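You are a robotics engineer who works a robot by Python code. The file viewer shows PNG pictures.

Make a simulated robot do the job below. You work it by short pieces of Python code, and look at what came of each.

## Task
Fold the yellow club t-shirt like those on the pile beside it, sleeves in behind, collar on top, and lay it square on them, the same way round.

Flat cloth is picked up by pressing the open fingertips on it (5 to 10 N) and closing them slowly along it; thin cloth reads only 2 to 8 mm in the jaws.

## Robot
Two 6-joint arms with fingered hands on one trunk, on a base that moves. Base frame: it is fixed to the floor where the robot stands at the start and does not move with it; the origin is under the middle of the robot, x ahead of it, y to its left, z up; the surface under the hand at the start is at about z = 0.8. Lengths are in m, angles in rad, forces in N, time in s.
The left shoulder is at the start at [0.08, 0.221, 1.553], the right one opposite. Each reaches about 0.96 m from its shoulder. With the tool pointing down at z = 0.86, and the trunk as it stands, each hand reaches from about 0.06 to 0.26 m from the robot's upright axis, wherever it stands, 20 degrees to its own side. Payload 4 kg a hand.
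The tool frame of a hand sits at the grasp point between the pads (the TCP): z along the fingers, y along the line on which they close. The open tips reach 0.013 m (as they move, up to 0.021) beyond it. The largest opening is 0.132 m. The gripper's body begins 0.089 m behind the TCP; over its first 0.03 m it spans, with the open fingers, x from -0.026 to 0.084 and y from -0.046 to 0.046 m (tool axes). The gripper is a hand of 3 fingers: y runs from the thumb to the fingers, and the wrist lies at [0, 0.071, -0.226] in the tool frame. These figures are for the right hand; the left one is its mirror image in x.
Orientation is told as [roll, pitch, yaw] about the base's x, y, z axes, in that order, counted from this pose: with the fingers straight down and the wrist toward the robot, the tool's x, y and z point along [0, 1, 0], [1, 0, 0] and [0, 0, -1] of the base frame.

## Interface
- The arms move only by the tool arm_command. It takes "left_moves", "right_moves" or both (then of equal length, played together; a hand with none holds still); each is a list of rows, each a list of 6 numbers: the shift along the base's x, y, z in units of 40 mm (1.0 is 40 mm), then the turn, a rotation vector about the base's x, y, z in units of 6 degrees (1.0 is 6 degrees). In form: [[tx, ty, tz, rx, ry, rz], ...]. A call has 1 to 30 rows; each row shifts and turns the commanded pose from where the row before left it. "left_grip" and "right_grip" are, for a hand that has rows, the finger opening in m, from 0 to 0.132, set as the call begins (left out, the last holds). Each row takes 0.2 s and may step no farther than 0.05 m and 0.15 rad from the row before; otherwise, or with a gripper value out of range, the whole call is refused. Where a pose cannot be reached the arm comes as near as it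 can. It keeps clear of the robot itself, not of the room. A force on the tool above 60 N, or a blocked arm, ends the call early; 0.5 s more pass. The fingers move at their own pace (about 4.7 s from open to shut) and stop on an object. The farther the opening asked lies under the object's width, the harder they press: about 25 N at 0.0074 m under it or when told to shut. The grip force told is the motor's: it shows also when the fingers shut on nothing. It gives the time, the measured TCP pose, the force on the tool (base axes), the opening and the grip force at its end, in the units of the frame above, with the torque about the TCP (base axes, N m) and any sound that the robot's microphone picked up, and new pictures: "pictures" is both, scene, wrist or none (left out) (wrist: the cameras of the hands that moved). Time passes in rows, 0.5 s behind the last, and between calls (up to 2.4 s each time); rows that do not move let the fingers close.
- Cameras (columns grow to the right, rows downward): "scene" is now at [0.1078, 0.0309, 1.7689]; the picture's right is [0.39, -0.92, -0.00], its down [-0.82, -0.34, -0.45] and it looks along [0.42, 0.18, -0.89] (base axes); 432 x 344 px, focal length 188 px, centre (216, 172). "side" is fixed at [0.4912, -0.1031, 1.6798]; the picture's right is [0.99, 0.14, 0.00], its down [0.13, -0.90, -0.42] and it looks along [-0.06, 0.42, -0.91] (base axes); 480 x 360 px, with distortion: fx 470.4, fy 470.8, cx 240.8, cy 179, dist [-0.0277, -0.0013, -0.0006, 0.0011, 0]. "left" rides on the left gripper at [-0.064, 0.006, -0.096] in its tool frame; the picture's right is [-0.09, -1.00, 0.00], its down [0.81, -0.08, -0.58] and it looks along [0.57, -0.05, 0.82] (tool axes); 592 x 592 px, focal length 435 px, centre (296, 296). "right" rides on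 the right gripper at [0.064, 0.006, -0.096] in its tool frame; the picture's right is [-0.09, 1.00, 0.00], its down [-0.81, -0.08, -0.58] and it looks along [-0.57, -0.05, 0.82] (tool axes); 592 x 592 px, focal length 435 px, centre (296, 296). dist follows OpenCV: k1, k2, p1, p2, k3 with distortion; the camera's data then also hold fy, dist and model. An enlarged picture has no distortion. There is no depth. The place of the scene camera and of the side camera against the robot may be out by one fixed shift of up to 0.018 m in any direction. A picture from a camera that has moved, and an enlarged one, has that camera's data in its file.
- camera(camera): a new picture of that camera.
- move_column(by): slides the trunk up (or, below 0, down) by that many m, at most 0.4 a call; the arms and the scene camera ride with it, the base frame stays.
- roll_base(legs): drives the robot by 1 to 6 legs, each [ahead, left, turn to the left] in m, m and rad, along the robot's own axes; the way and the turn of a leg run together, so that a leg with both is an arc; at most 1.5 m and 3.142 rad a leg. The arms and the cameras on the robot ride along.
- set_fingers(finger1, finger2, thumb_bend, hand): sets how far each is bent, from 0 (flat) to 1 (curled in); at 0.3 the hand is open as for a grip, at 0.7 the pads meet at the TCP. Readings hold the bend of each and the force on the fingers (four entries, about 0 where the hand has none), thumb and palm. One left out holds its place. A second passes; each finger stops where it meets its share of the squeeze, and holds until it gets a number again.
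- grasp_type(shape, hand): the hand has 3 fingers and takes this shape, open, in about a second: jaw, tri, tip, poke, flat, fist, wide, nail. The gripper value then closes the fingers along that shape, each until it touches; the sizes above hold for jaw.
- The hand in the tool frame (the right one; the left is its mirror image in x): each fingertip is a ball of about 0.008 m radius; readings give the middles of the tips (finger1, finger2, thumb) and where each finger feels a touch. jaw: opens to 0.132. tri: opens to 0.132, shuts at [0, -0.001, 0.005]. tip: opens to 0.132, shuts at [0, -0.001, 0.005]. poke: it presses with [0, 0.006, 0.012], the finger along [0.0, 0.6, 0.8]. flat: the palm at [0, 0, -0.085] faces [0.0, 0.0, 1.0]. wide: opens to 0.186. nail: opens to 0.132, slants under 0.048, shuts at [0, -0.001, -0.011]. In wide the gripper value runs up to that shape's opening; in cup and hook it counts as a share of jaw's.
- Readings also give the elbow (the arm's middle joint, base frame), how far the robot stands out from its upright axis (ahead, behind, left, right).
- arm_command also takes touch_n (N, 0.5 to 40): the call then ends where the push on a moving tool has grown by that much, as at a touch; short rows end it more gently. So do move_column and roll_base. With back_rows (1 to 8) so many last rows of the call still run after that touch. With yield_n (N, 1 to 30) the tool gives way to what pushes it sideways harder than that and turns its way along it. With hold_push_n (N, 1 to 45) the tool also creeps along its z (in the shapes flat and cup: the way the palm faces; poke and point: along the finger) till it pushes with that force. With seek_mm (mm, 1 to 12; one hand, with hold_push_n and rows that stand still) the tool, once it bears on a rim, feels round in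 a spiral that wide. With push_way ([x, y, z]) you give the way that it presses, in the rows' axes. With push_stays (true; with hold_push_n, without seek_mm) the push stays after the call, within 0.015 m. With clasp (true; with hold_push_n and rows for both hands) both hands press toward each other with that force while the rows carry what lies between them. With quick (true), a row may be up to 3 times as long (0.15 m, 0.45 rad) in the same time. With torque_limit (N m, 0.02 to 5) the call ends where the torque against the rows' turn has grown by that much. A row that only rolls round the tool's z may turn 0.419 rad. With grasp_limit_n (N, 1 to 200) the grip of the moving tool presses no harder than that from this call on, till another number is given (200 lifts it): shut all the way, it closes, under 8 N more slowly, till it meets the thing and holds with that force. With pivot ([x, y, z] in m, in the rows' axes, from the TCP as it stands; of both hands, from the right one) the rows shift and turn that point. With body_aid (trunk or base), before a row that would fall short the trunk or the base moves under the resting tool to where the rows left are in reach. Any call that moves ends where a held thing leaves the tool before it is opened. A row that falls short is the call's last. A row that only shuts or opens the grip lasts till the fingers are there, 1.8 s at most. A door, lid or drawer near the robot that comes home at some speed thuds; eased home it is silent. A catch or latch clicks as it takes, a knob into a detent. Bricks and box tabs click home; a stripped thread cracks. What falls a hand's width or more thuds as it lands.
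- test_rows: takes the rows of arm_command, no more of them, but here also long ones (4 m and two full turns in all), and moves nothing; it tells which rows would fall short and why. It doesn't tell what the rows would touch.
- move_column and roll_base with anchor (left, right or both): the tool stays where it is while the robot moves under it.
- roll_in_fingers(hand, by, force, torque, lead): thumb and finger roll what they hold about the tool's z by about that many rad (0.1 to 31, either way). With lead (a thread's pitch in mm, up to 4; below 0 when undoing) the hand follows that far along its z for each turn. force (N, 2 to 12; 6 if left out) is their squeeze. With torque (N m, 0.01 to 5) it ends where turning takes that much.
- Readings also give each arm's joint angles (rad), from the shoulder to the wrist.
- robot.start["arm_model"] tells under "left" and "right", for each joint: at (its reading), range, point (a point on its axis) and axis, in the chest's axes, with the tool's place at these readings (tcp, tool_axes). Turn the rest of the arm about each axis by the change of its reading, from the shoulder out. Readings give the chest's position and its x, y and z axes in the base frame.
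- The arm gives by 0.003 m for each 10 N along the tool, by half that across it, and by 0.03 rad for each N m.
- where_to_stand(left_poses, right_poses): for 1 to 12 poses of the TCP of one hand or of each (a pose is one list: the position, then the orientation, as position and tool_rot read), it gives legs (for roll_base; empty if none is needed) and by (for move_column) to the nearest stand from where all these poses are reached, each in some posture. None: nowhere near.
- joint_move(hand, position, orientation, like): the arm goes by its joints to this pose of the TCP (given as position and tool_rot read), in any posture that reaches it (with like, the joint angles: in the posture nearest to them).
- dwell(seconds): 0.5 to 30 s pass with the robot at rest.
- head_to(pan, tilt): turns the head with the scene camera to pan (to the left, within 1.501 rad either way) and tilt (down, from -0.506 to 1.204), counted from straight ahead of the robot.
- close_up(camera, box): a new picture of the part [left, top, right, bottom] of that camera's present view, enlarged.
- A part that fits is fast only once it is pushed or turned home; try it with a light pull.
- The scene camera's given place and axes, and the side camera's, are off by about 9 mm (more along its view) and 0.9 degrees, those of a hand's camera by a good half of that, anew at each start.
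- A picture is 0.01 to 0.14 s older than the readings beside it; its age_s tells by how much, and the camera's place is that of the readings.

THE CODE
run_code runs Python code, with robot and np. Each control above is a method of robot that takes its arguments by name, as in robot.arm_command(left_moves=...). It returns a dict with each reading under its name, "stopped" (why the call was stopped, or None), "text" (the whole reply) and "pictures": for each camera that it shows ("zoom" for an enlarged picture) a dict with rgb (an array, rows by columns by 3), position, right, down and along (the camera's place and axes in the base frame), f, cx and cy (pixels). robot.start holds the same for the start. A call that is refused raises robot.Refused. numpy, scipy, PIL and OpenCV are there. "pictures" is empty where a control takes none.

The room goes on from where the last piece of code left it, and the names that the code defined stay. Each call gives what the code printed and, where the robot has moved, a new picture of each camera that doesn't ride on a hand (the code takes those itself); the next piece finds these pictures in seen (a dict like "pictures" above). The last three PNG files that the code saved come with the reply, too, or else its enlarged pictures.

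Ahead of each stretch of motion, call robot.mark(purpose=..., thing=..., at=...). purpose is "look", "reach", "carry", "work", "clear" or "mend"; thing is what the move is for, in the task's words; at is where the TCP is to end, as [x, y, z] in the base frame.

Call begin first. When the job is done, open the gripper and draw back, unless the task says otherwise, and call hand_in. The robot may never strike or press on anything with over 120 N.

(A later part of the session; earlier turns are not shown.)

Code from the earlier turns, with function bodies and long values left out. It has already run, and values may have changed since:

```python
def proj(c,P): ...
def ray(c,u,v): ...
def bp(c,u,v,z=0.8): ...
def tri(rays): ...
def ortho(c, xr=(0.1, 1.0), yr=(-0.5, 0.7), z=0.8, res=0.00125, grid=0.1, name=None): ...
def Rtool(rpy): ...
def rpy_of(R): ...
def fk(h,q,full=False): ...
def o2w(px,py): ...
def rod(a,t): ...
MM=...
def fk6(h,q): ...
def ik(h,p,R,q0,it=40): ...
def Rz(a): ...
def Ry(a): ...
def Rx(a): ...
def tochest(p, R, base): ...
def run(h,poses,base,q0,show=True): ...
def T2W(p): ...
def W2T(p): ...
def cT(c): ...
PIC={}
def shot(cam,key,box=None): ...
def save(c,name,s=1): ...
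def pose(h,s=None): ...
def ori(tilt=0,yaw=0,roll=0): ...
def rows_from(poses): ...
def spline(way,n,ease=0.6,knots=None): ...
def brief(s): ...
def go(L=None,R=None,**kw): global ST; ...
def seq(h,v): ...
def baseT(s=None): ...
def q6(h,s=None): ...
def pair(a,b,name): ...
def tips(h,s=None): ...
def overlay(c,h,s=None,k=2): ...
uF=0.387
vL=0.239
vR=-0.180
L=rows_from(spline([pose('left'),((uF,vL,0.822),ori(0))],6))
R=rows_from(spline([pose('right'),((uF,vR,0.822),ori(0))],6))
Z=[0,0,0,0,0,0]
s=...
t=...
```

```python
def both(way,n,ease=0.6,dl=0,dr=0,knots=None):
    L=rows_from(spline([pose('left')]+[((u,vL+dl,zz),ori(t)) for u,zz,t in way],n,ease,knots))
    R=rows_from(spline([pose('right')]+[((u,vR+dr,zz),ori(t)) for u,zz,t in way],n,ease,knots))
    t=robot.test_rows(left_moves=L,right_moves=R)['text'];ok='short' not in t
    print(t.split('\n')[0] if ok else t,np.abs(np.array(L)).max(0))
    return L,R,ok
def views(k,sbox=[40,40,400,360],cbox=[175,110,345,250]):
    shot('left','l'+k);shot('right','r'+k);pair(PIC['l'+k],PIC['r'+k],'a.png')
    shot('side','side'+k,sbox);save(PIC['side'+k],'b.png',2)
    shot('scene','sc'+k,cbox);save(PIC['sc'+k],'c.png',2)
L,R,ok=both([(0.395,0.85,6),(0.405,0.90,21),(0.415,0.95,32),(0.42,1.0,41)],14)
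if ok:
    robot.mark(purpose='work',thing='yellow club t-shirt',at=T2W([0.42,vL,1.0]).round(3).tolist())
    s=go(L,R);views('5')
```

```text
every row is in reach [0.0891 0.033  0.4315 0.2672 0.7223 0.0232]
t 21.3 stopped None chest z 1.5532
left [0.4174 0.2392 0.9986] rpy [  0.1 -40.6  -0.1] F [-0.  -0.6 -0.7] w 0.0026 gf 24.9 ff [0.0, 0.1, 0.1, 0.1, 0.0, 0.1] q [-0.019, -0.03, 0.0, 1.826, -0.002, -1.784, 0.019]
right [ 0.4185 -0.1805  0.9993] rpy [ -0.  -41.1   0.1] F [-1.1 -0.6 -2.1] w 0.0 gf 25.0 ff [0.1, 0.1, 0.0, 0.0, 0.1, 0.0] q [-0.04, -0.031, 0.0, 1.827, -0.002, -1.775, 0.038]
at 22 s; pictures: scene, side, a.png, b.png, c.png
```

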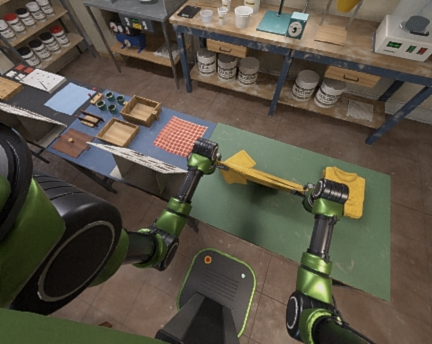

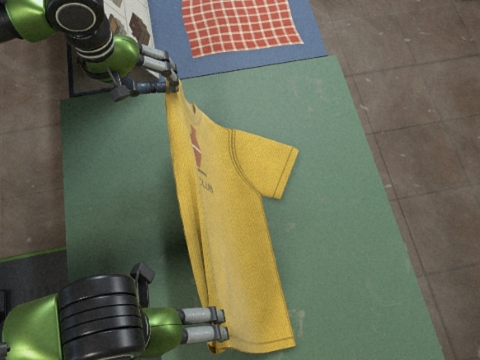

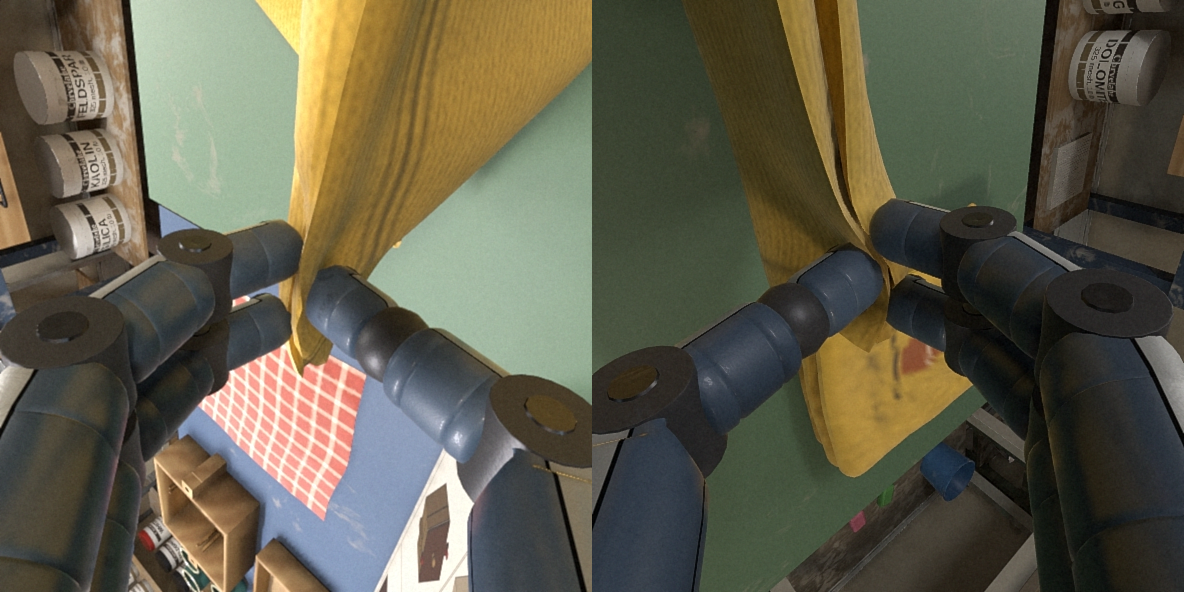

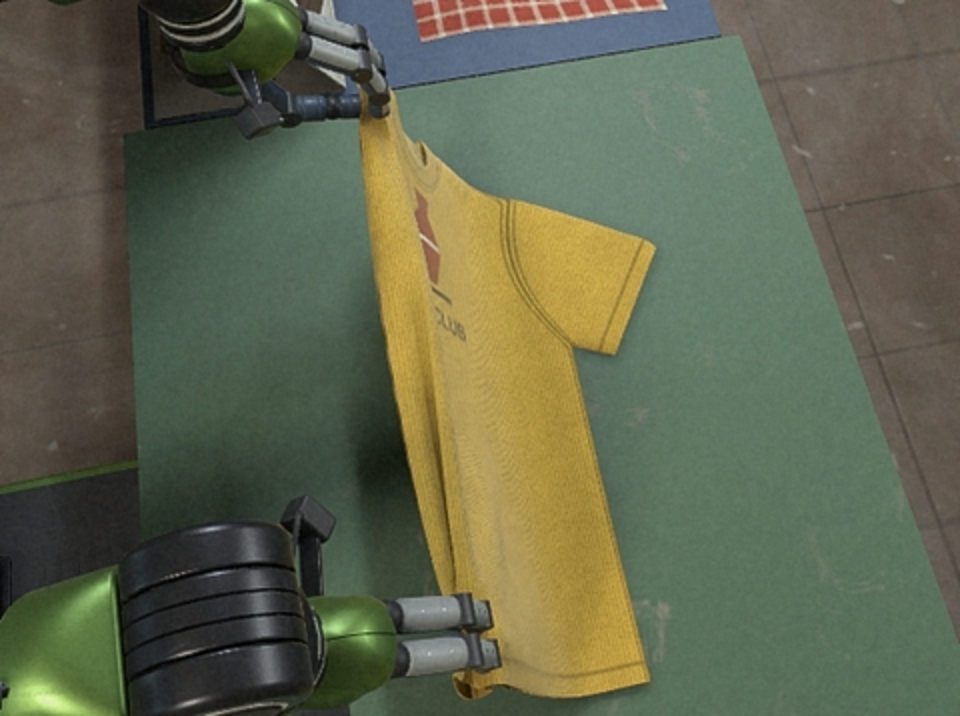

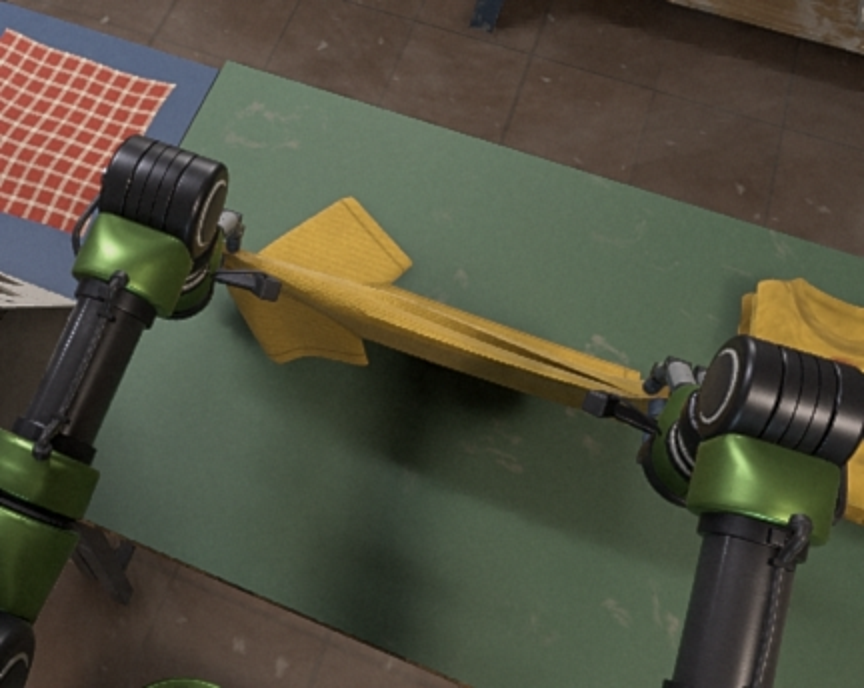

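```python
L,R,ok=both([(0.415,1.05,48),(0.41,1.11,55),(0.40,1.175,62)],12)
if ok:
    robot.mark(purpose='work',thing='yellow club t-shirt',at=T2W([0.40,vL,1.175]).round(3).tolist())
    s=go(L,R);views('6',sbox=[20,0,400,360],cbox=[175,100,365,270])
```

```text
every row is in reach [5.730e-02 2.120e-02 4.965e-01 1.332e-01 3.691e-01 3.000e-04]
t 24.5 stopped None chest z 1.5532
left [0.3997 0.2389 1.1757] rpy [  0.1 -62.3  -0.2] F [ 0.7 -0.6 -0.8] w 0.0026 gf 25.3 ff [0.0, 0.0, 0.1, 0.0, 0.1, 0.1] q [-0.028, -0.162, 0.0, 2.349, -0.01, -1.798, 0.021]
right [ 0.3999 -0.1801  1.1745] rpy [  0.3 -61.9  -0.4] F [-0.6 -1.  -3. ] w 0.0 gf 24.7 ff [0.0, 0.0, 0.0, 0.0, 0.1, 0.1] q [-0.054, -0.159, 0.0, 2.344, -0.019, -1.803, 0.049]
at 25 s; pictures: scene, side, a.png, b.png, c.png
```

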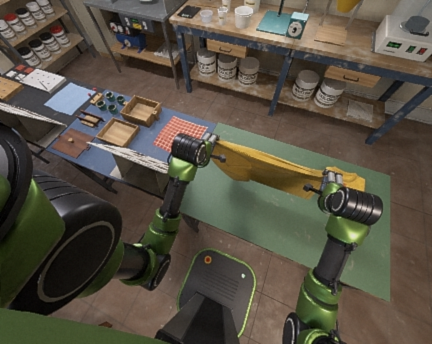

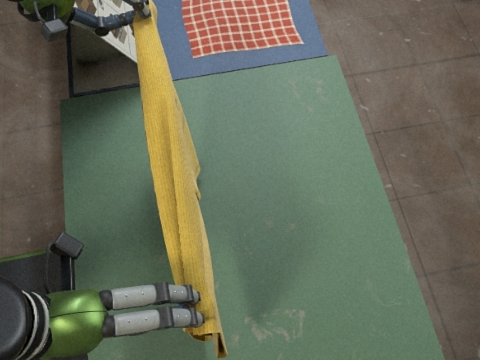

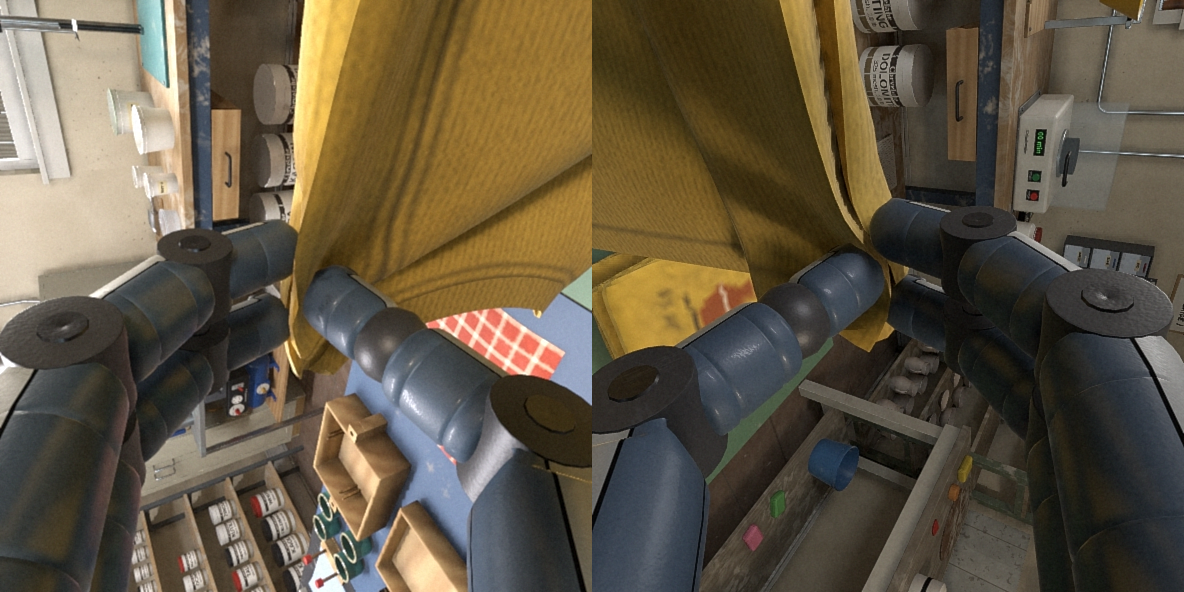

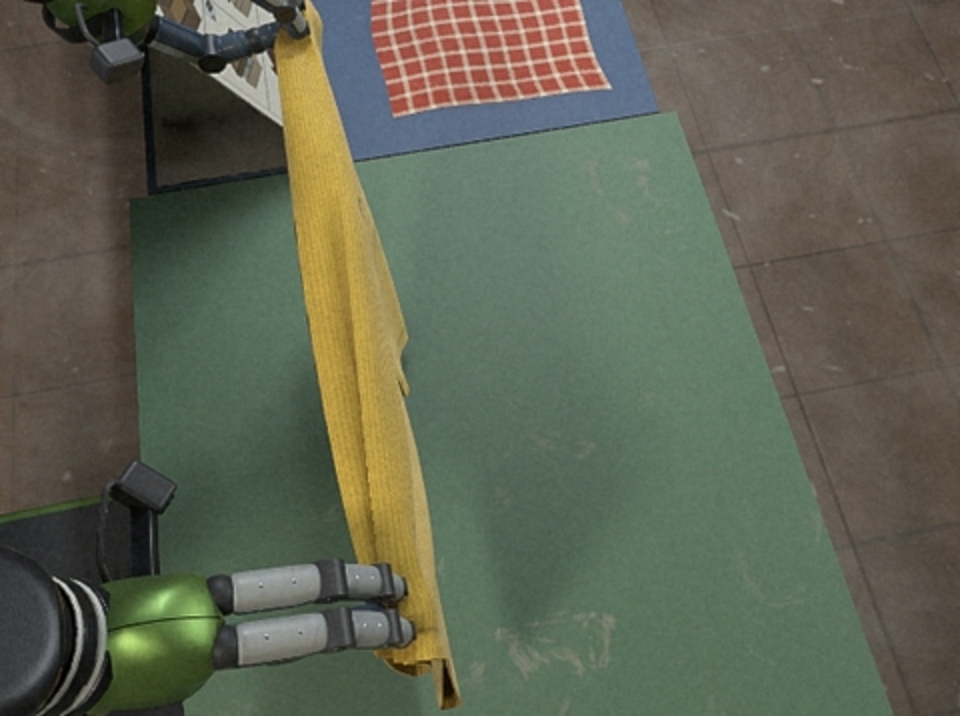

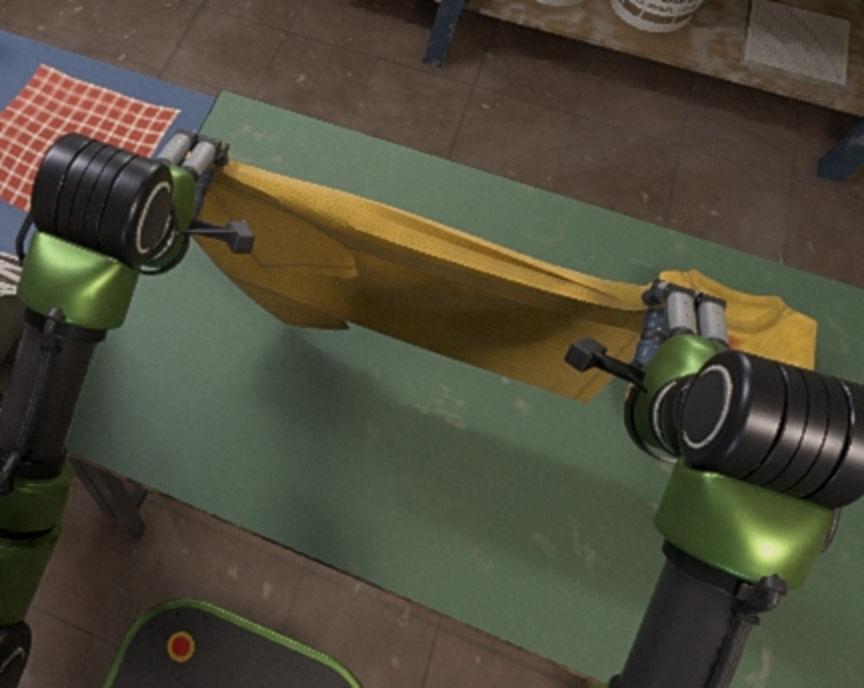

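```python
def cor(c,d):
    c=dict(c);c['position']=np.asarray(c['position'])+d;return c
dSC=np.array([0.016,0.018,0]);dSD=np.array([0.015,-0.007,0])
def atu(c,px,py,u):
    o,d=ray(c,px,py);return o+d*(u-o[0])/d[0]
c=cor(PIC['sc6'],dSC)
for nm,px,py in[('tip2',285,322),('cuff2b',348,329),('hem2',588,403),('tip1',265,268),('cuff1b',357,277),('Ltips',222,160),('Rtips',655,292)]:
    print(nm,[atu(c,px/2,py/2,u).round(3).tolist() for u in(0.39,0.405,0.42)])
print(tips('left'),tips('right'))
shot('scene','t',[205,130,275,200]);save(PIC['t'],'a.png',2)
shot('side','t2',[130,100,290,360]);save(PIC['t2'],'b.png',2)
shot('scene','t3',[285,150,345,210]);save(PIC['t3'],'c.png',2)
```

```text
tip2 [[0.39, 0.144, 0.916], [0.405, 0.147, 0.884], [0.42, 0.15, 0.852]]
cuff2b [[0.39, 0.07, 0.959], [0.405, 0.07, 0.929], [0.42, 0.069, 0.898]]
hem2 [[0.39, -0.194, 0.993], [0.405, -0.204, 0.963], [0.42, -0.214, 0.934]]
tip1 [[0.39, 0.178, 1.031], [0.405, 0.182, 1.003], [0.42, 0.186, 0.975]]
cuff1b [[0.39, 0.08, 1.081], [0.405, 0.08, 1.054], [0.42, 0.081, 1.028]]
Ltips [[0.39, 0.231, 1.2], [0.405, 0.237, 1.179], [0.42, 0.243, 1.157]]
Rtips [[0.39, -0.149, 1.22], [0.405, -0.157, 1.199], [0.42, -0.166, 1.178]]
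[[0.40802618 0.22625096 1.17932214]
 [0.408851   0.25144853 1.18062692]
 [0.39686317 0.23918046 1.16600616]] [[ 0.40856726 -0.1685761   1.17787311]
 [ 0.40875233 -0.19187528  1.17722975]
 [ 0.39899214 -0.17932383  1.16741446]]
at 25 s; pictures: a.png, b.png, c.png
```

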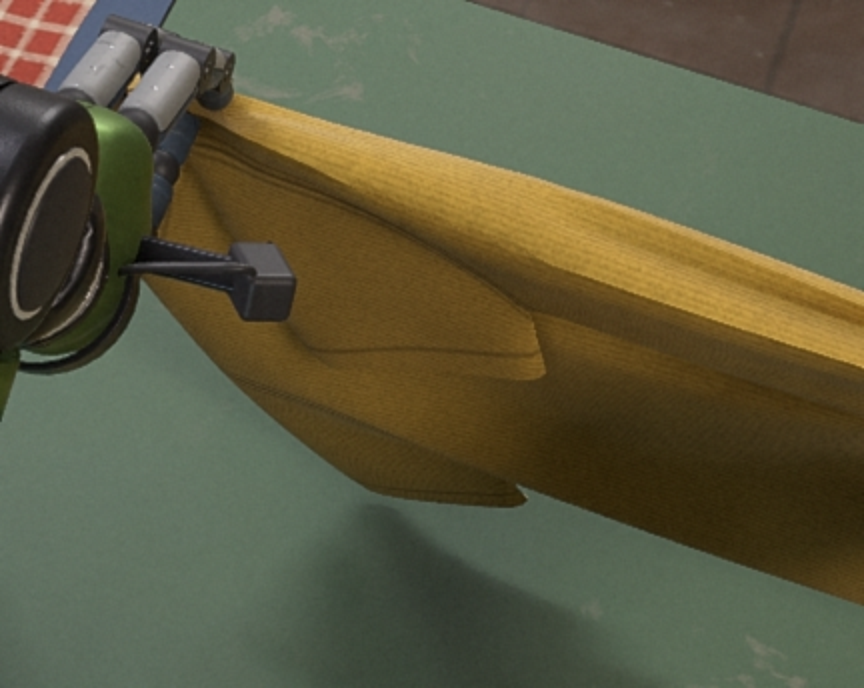

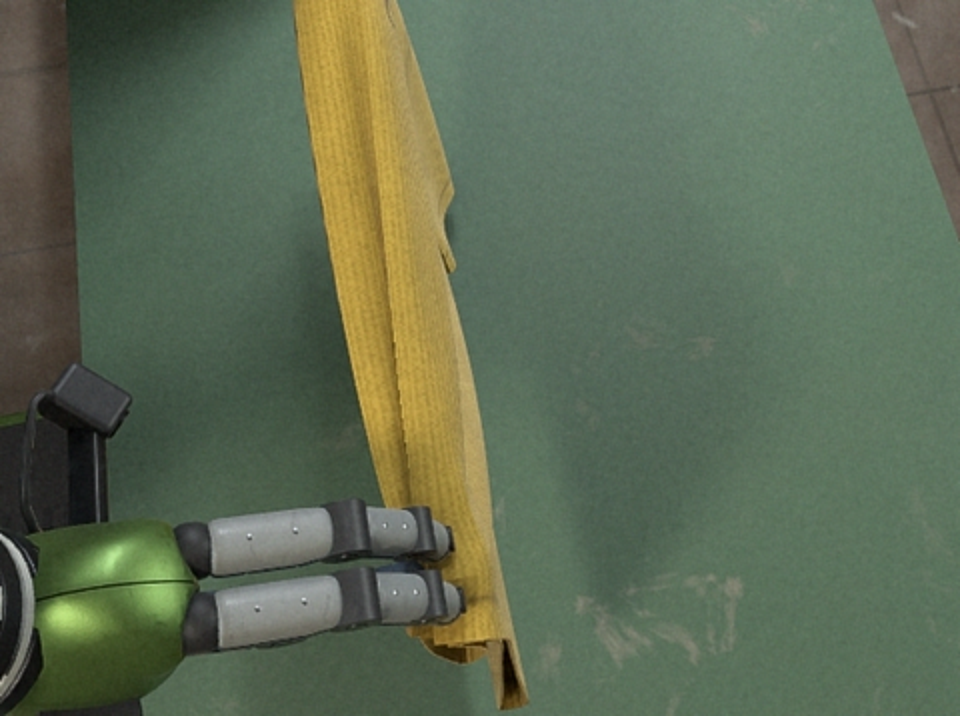

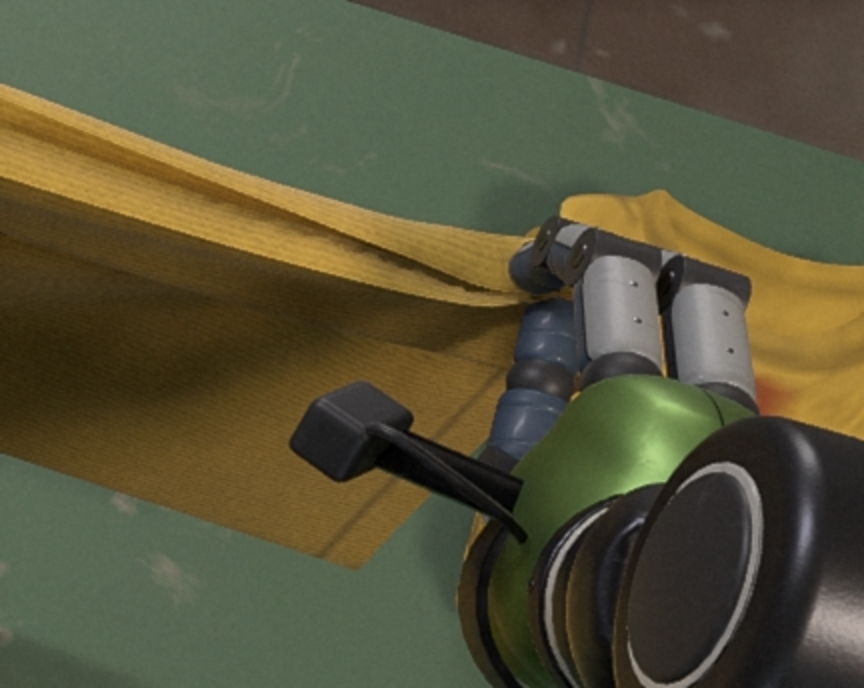

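```python
print(tri([ray(cor(PIC['t'],dSC),185,245),ray(cor(PIC['t2'],dSD),226,97)]))
L,R,ok=both([(0.425,1.15,58),(0.475,1.105,51),(0.54,1.045,41),(0.605,0.985,30)],18,ease=0.5)
if ok:
    robot.mark(purpose='work',thing='yellow club t-shirt',at=T2W([0.605,vL,0.985]).round(3).tolist())
    s=go(L,R);views('7',sbox=[100,20,440,360],cbox=[200,110,350,240])
```

```text
(array([0.44256396, 0.15609688, 0.80765542]), [0.004716181320079848, 0.004716181320079825])
every row is in reach [0.3459 0.128  0.3402 0.1308 0.3537 0.0053]
t 29.1 stopped None chest z 1.5532
left [0.6063 0.2393 0.984 ] rpy [  0.2 -30.   -0.1] F [-0.3 -0.8 -0.7] w 0.0026 gf 25.3 ff [0.1, 0.0, 0.0, 0.0, 0.0, 0.0] q [-0.012, 0.653, 0.0, 0.85, 0.0, -1.674, 0.012]
right [ 0.6056 -0.1796  0.9841] rpy [ -0.2 -30.3  -0.1] F [-0.5 -0.5 -0.6] w 0.0 gf 25.1 ff [0.0, 0.0, 0.0, 0.0, 0.0, 0.1] q [-0.028, 0.646, 0.0, 0.862, 0.002, -1.672, 0.031]
at 30 s; pictures: scene, side, a.png, b.png, c.png
```

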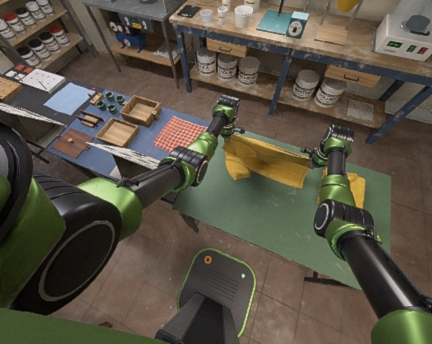

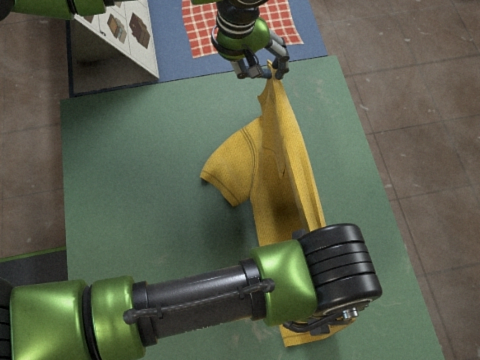

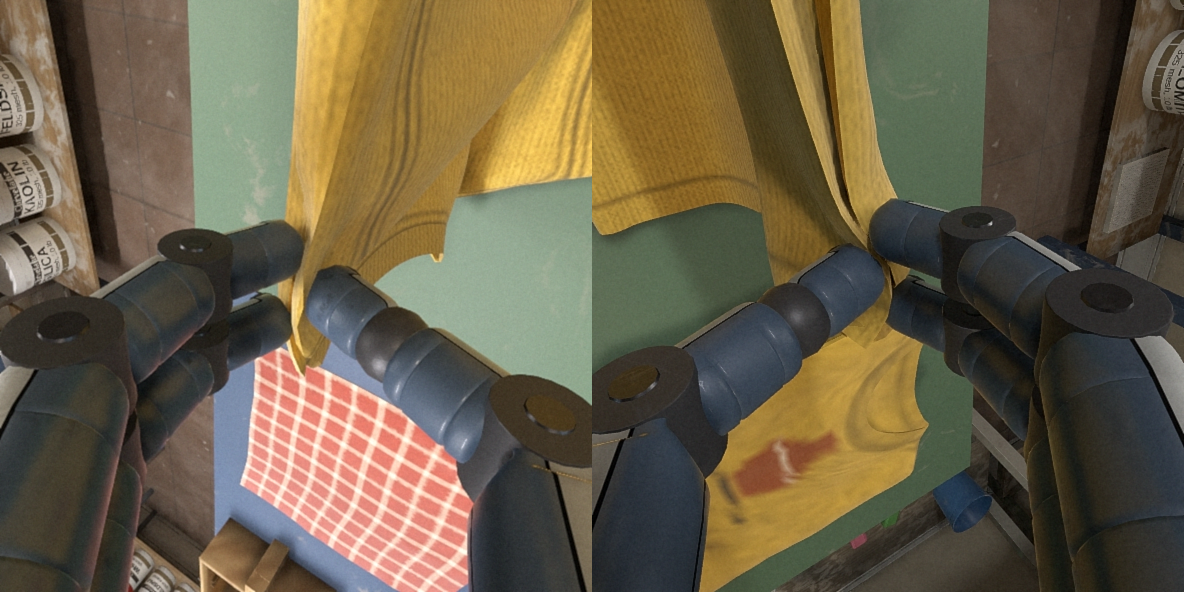

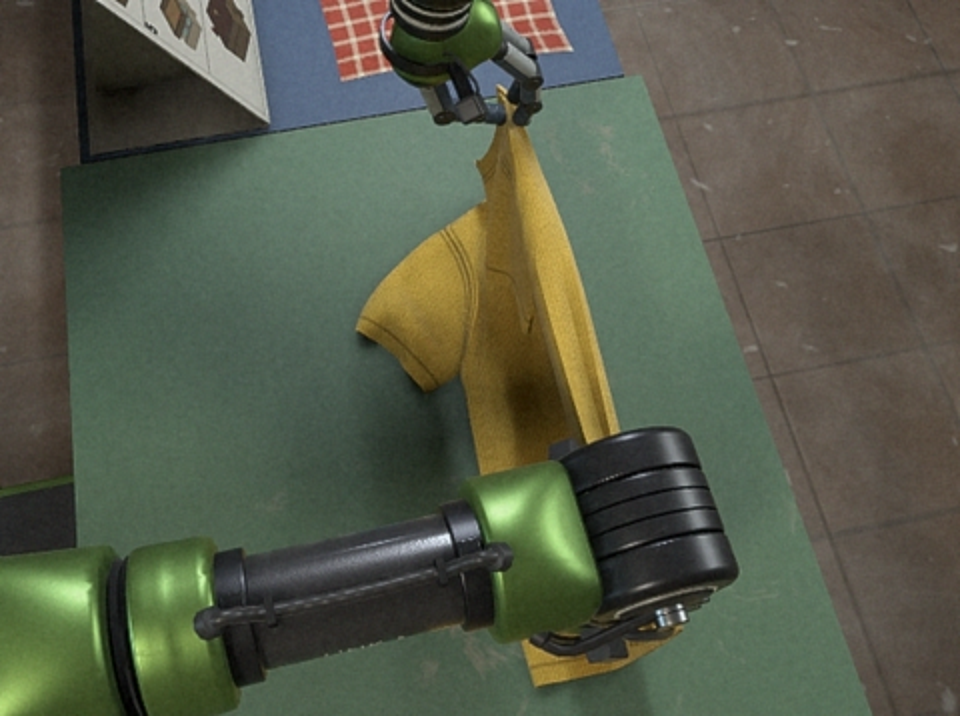

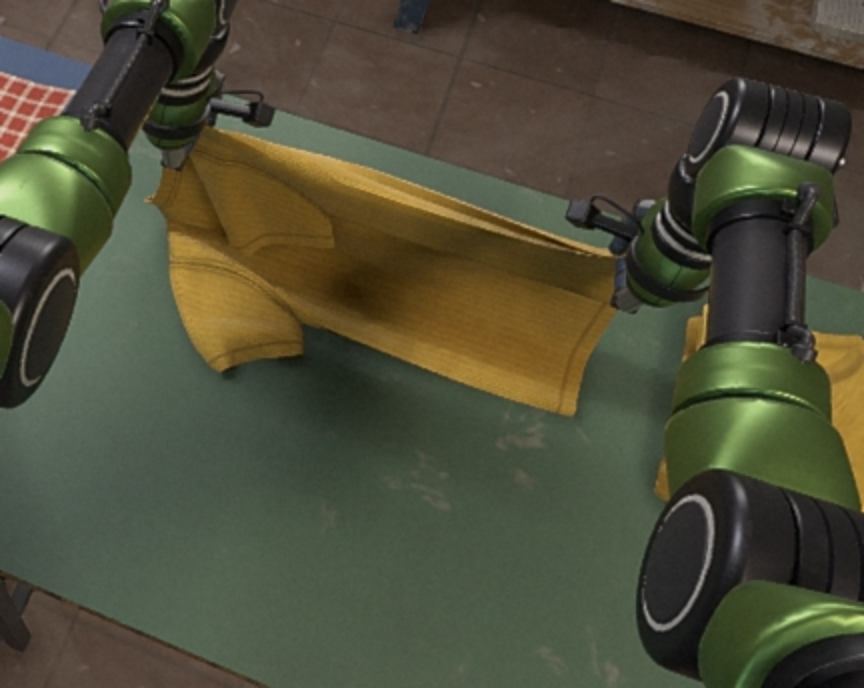

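```python
shot('side','t',[185,100,305,220]);save(PIC['t'],'a.png',2)
shot('scene','t2',[218,130,278,190]);save(PIC['t2'],'b.png',2)
pair(ortho(cor(PIC['side7'],dSD),xr=(0.35,0.75),yr=(-0.28,0.34),z=0.803,res=0.001,grid=0.05),ortho(cor(PIC['sc7'],dSC),xr=(0.35,0.75),yr=(-0.28,0.34),z=0.803,res=0.001,grid=0.05),'c.png')
```

```text
at 30 s; pictures: a.png, b.png, c.png
```

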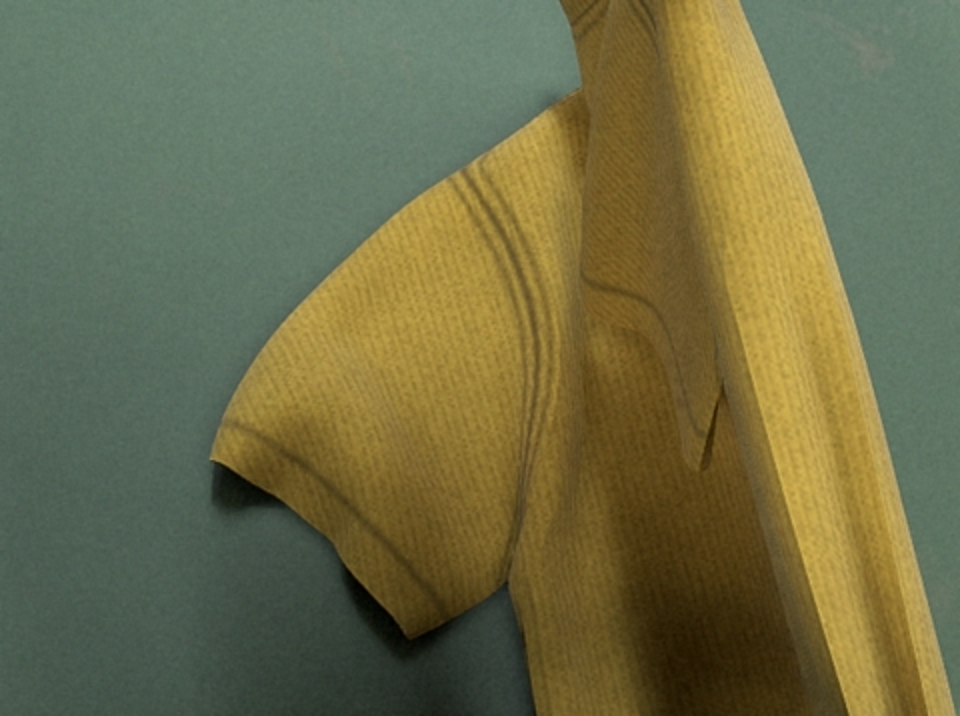

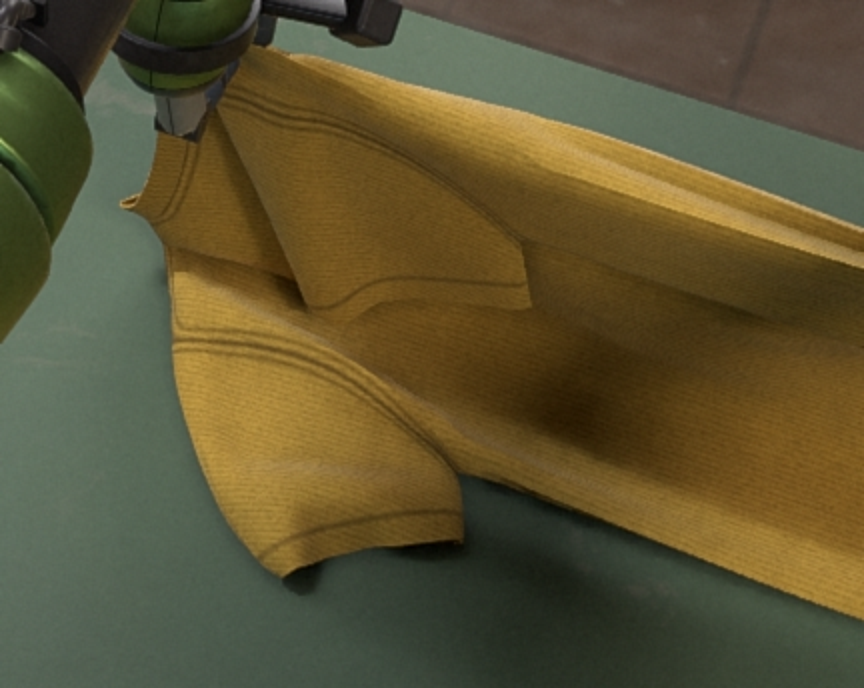

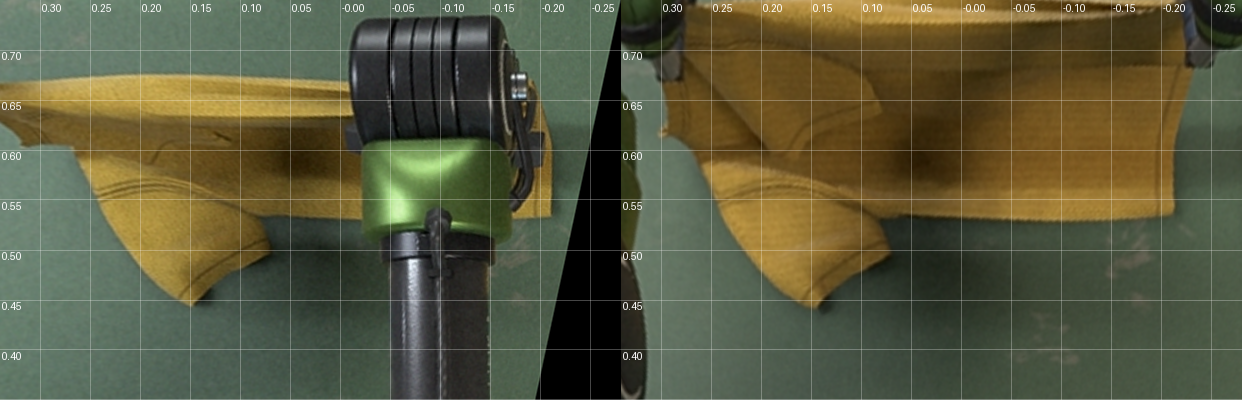

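```python
L,R,ok=both([(0.575,0.964,32),(0.535,0.922,35),(0.495,0.874,37),(0.465,0.842,36),(0.438,0.831,35)],22,ease=0.4)
if ok:
    robot.mark(purpose='work',thing='yellow club t-shirt',at=T2W([0.438,vL,0.831]).round(3).tolist())
    s=go(L,R);views('8',sbox=[100,60,400,360],cbox=[200,125,330,240])
```

```text
every row is in reach [0.1959 0.0725 0.2524 0.0365 0.0987 0.0006]
t 34.8 stopped None chest z 1.5532
left [0.4373 0.2388 0.8318] rpy [ -0. -35.  -0.] F [ 0.3 -0.6 -0.4] w 0.0026 gf 25.0 ff [0.1, 0.0, 0.0, 0.0, 0.0, 0.0] q [-0.019, 0.143, 0.0, 1.154, 0.002, -1.381, 0.021]
right [ 0.4371 -0.1803  0.8317] rpy [  0.1 -34.7   0.2] F [ 0.6 -0.7 -1.1] w 0.0 gf 24.8 ff [0.1, 0.1, 0.1, 0.0, 0.1, 0.0] q [-0.035, 0.147, 0.0, 1.15, 0.003, -1.386, 0.03]
at 35 s; pictures: scene, side, a.png, b.png, c.png
```

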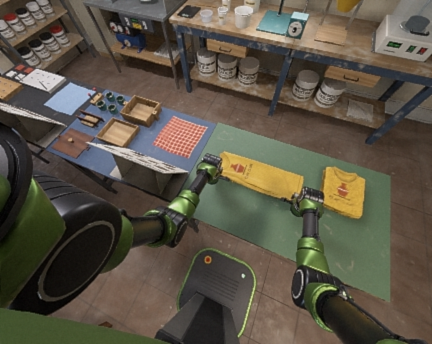

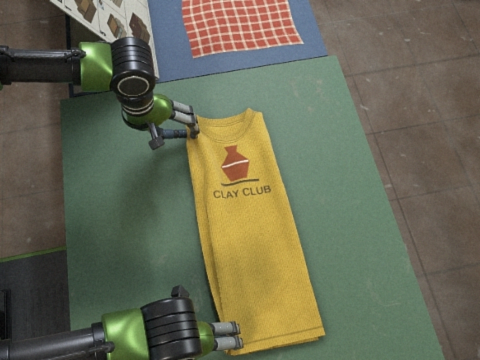

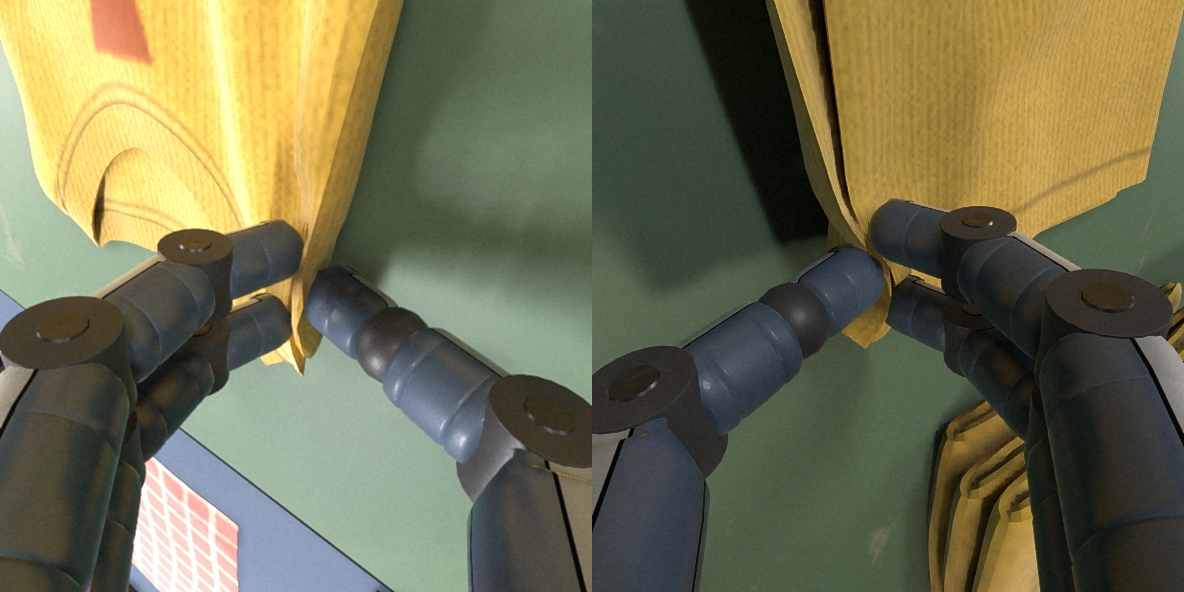

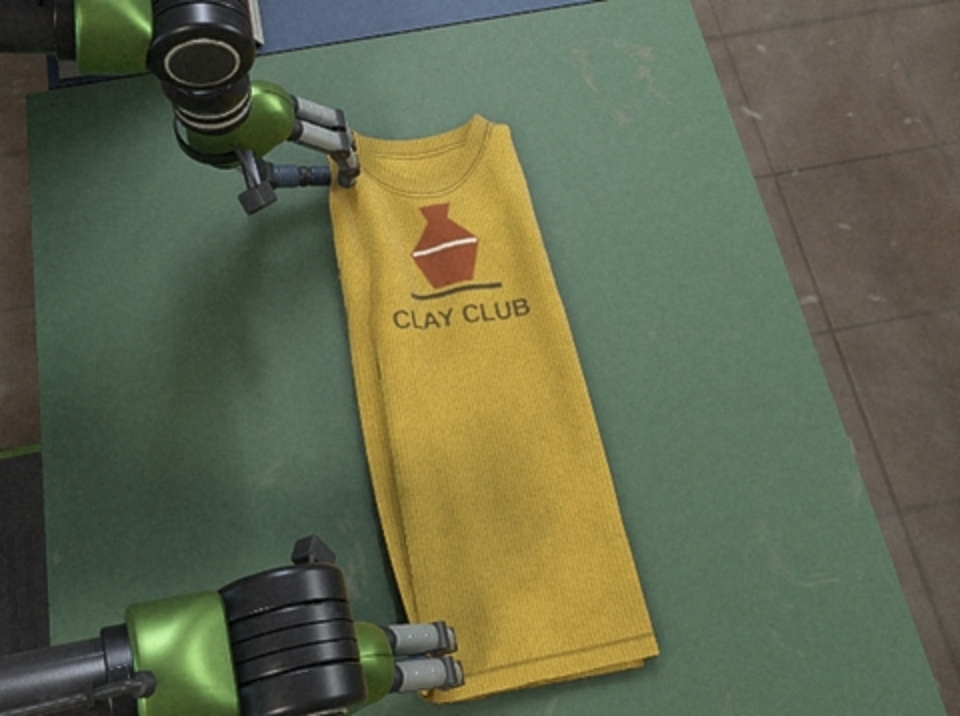

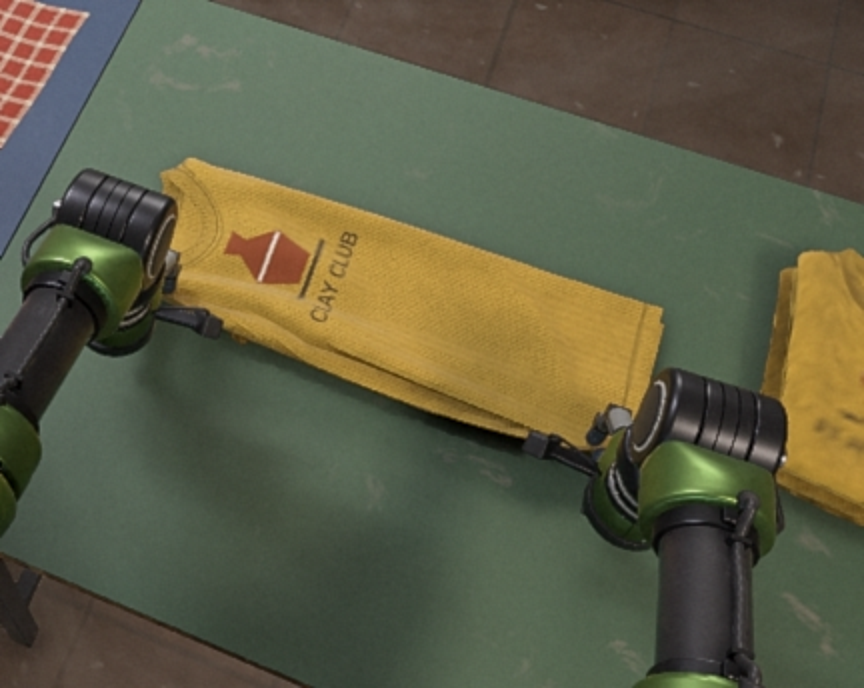

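```python
A=ortho(cor(PIC['side8'],dSD),xr=(0.35,0.70),yr=(-0.26,0.34),z=0.815,res=0.0006,grid=0.05);B=ortho(cor(PIC['sc8'],dSC),xr=(0.35,0.70),yr=(-0.26,0.34),z=0.815,res=0.0006,grid=0.05)
A.save('a.png');B.save('b.png')
shot('side','t',[200,290,340,360]);save(PIC['t'],'c.png',2.5)
```

```text
at 35 s; pictures: a.png, b.png, c.png
```

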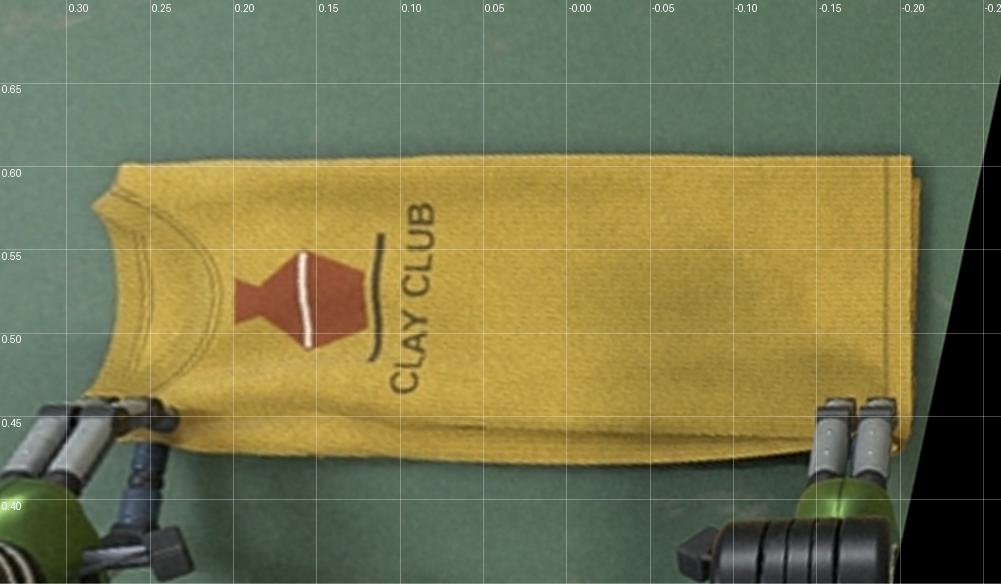

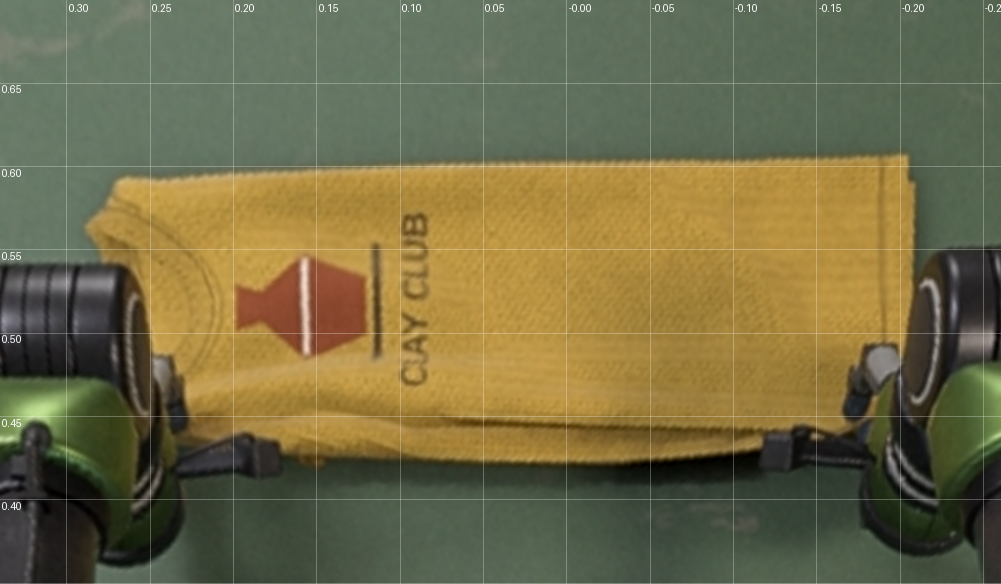

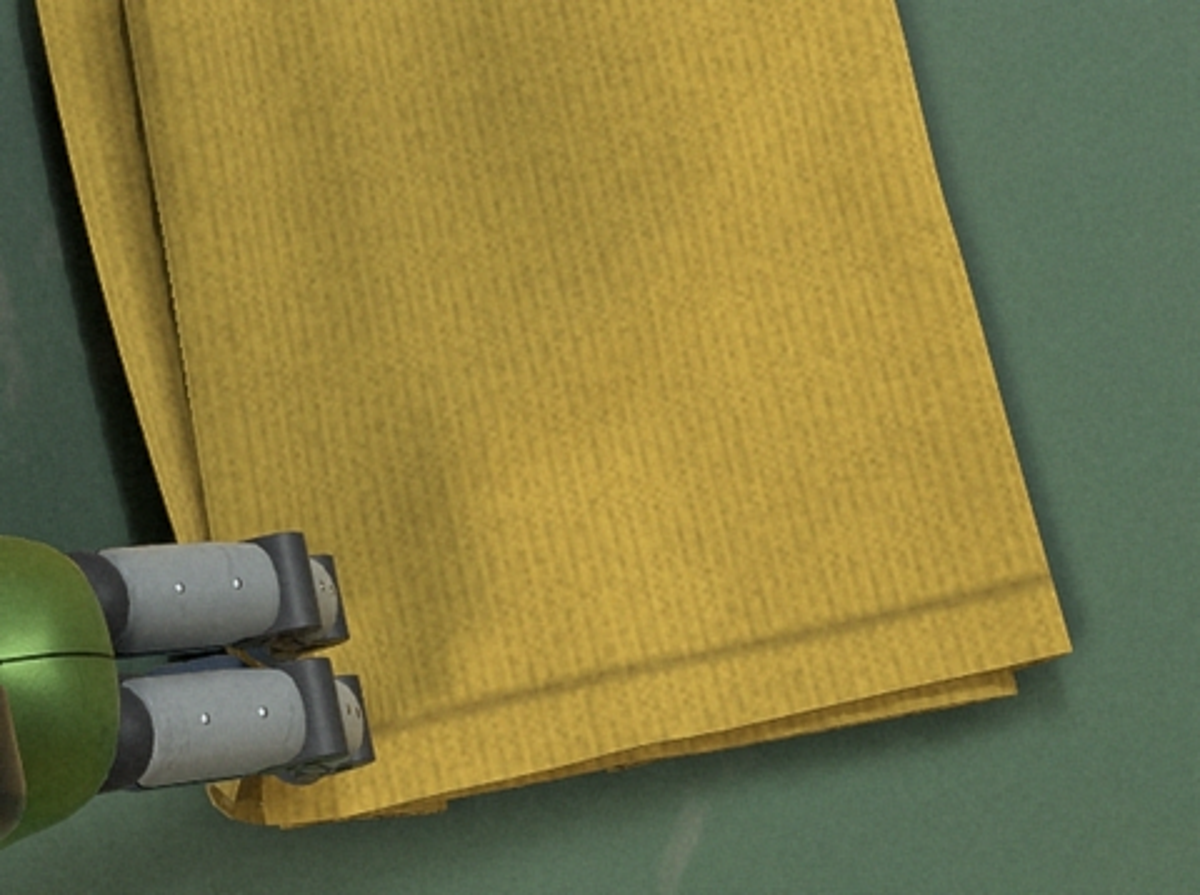

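```python
L,R,ok=both([(0.416,0.827,35)],5)
if ok:
    robot.mark(purpose='work',thing='yellow club t-shirt',at=T2W([0.416,vL,0.827]).round(3).tolist())
    s=go(L,R)
    k='9';shot('left','l'+k);shot('right','r'+k);pair(PIC['l'+k],PIC['r'+k],'a.png')
    shot('side','side9',[100,60,400,360]);shot('scene','sc9',[210,135,320,220])
    ortho(cor(PIC['side9'],dSD),xr=(0.35,0.70),yr=(-0.26,0.34),z=0.815,res=0.0006,grid=0.05,name='b.png');ortho(cor(PIC['sc9'],dSC),xr=(0.35,0.70),yr=(-0.26,0.34),z=0.815,res=0.0006,grid=0.05,name='c.png')
```

```text
every row is in reach [1.331e-01 4.790e-02 3.180e-02 1.000e-04 3.000e-04 8.000e-04]
t 36.3 stopped None chest z 1.5532
left [0.4159 0.2391 0.8272] rpy [ -0. -35.  -0.] F [ 0.7 -0.5 -0.4] w 0.0026 gf 24.8 ff [0.0, 0.0, 0.1, 0.0, 0.0, 0.0] q [-0.019, 0.086, 0.0, 1.21, 0.002, -1.381, 0.021]
right [ 0.4164 -0.1801  0.8279] rpy [  0.3 -35.1  -0.5] F [ 0.6 -0.7 -0.4] w 0.0 gf 24.9 ff [0.1, 0.0, 0.0, 0.0, 0.0, 0.1] q [-0.037, 0.086, 0.0, 1.211, 0.009, -1.381, 0.04]
at 37 s; pictures: scene, side, a.png, b.png, c.png
```

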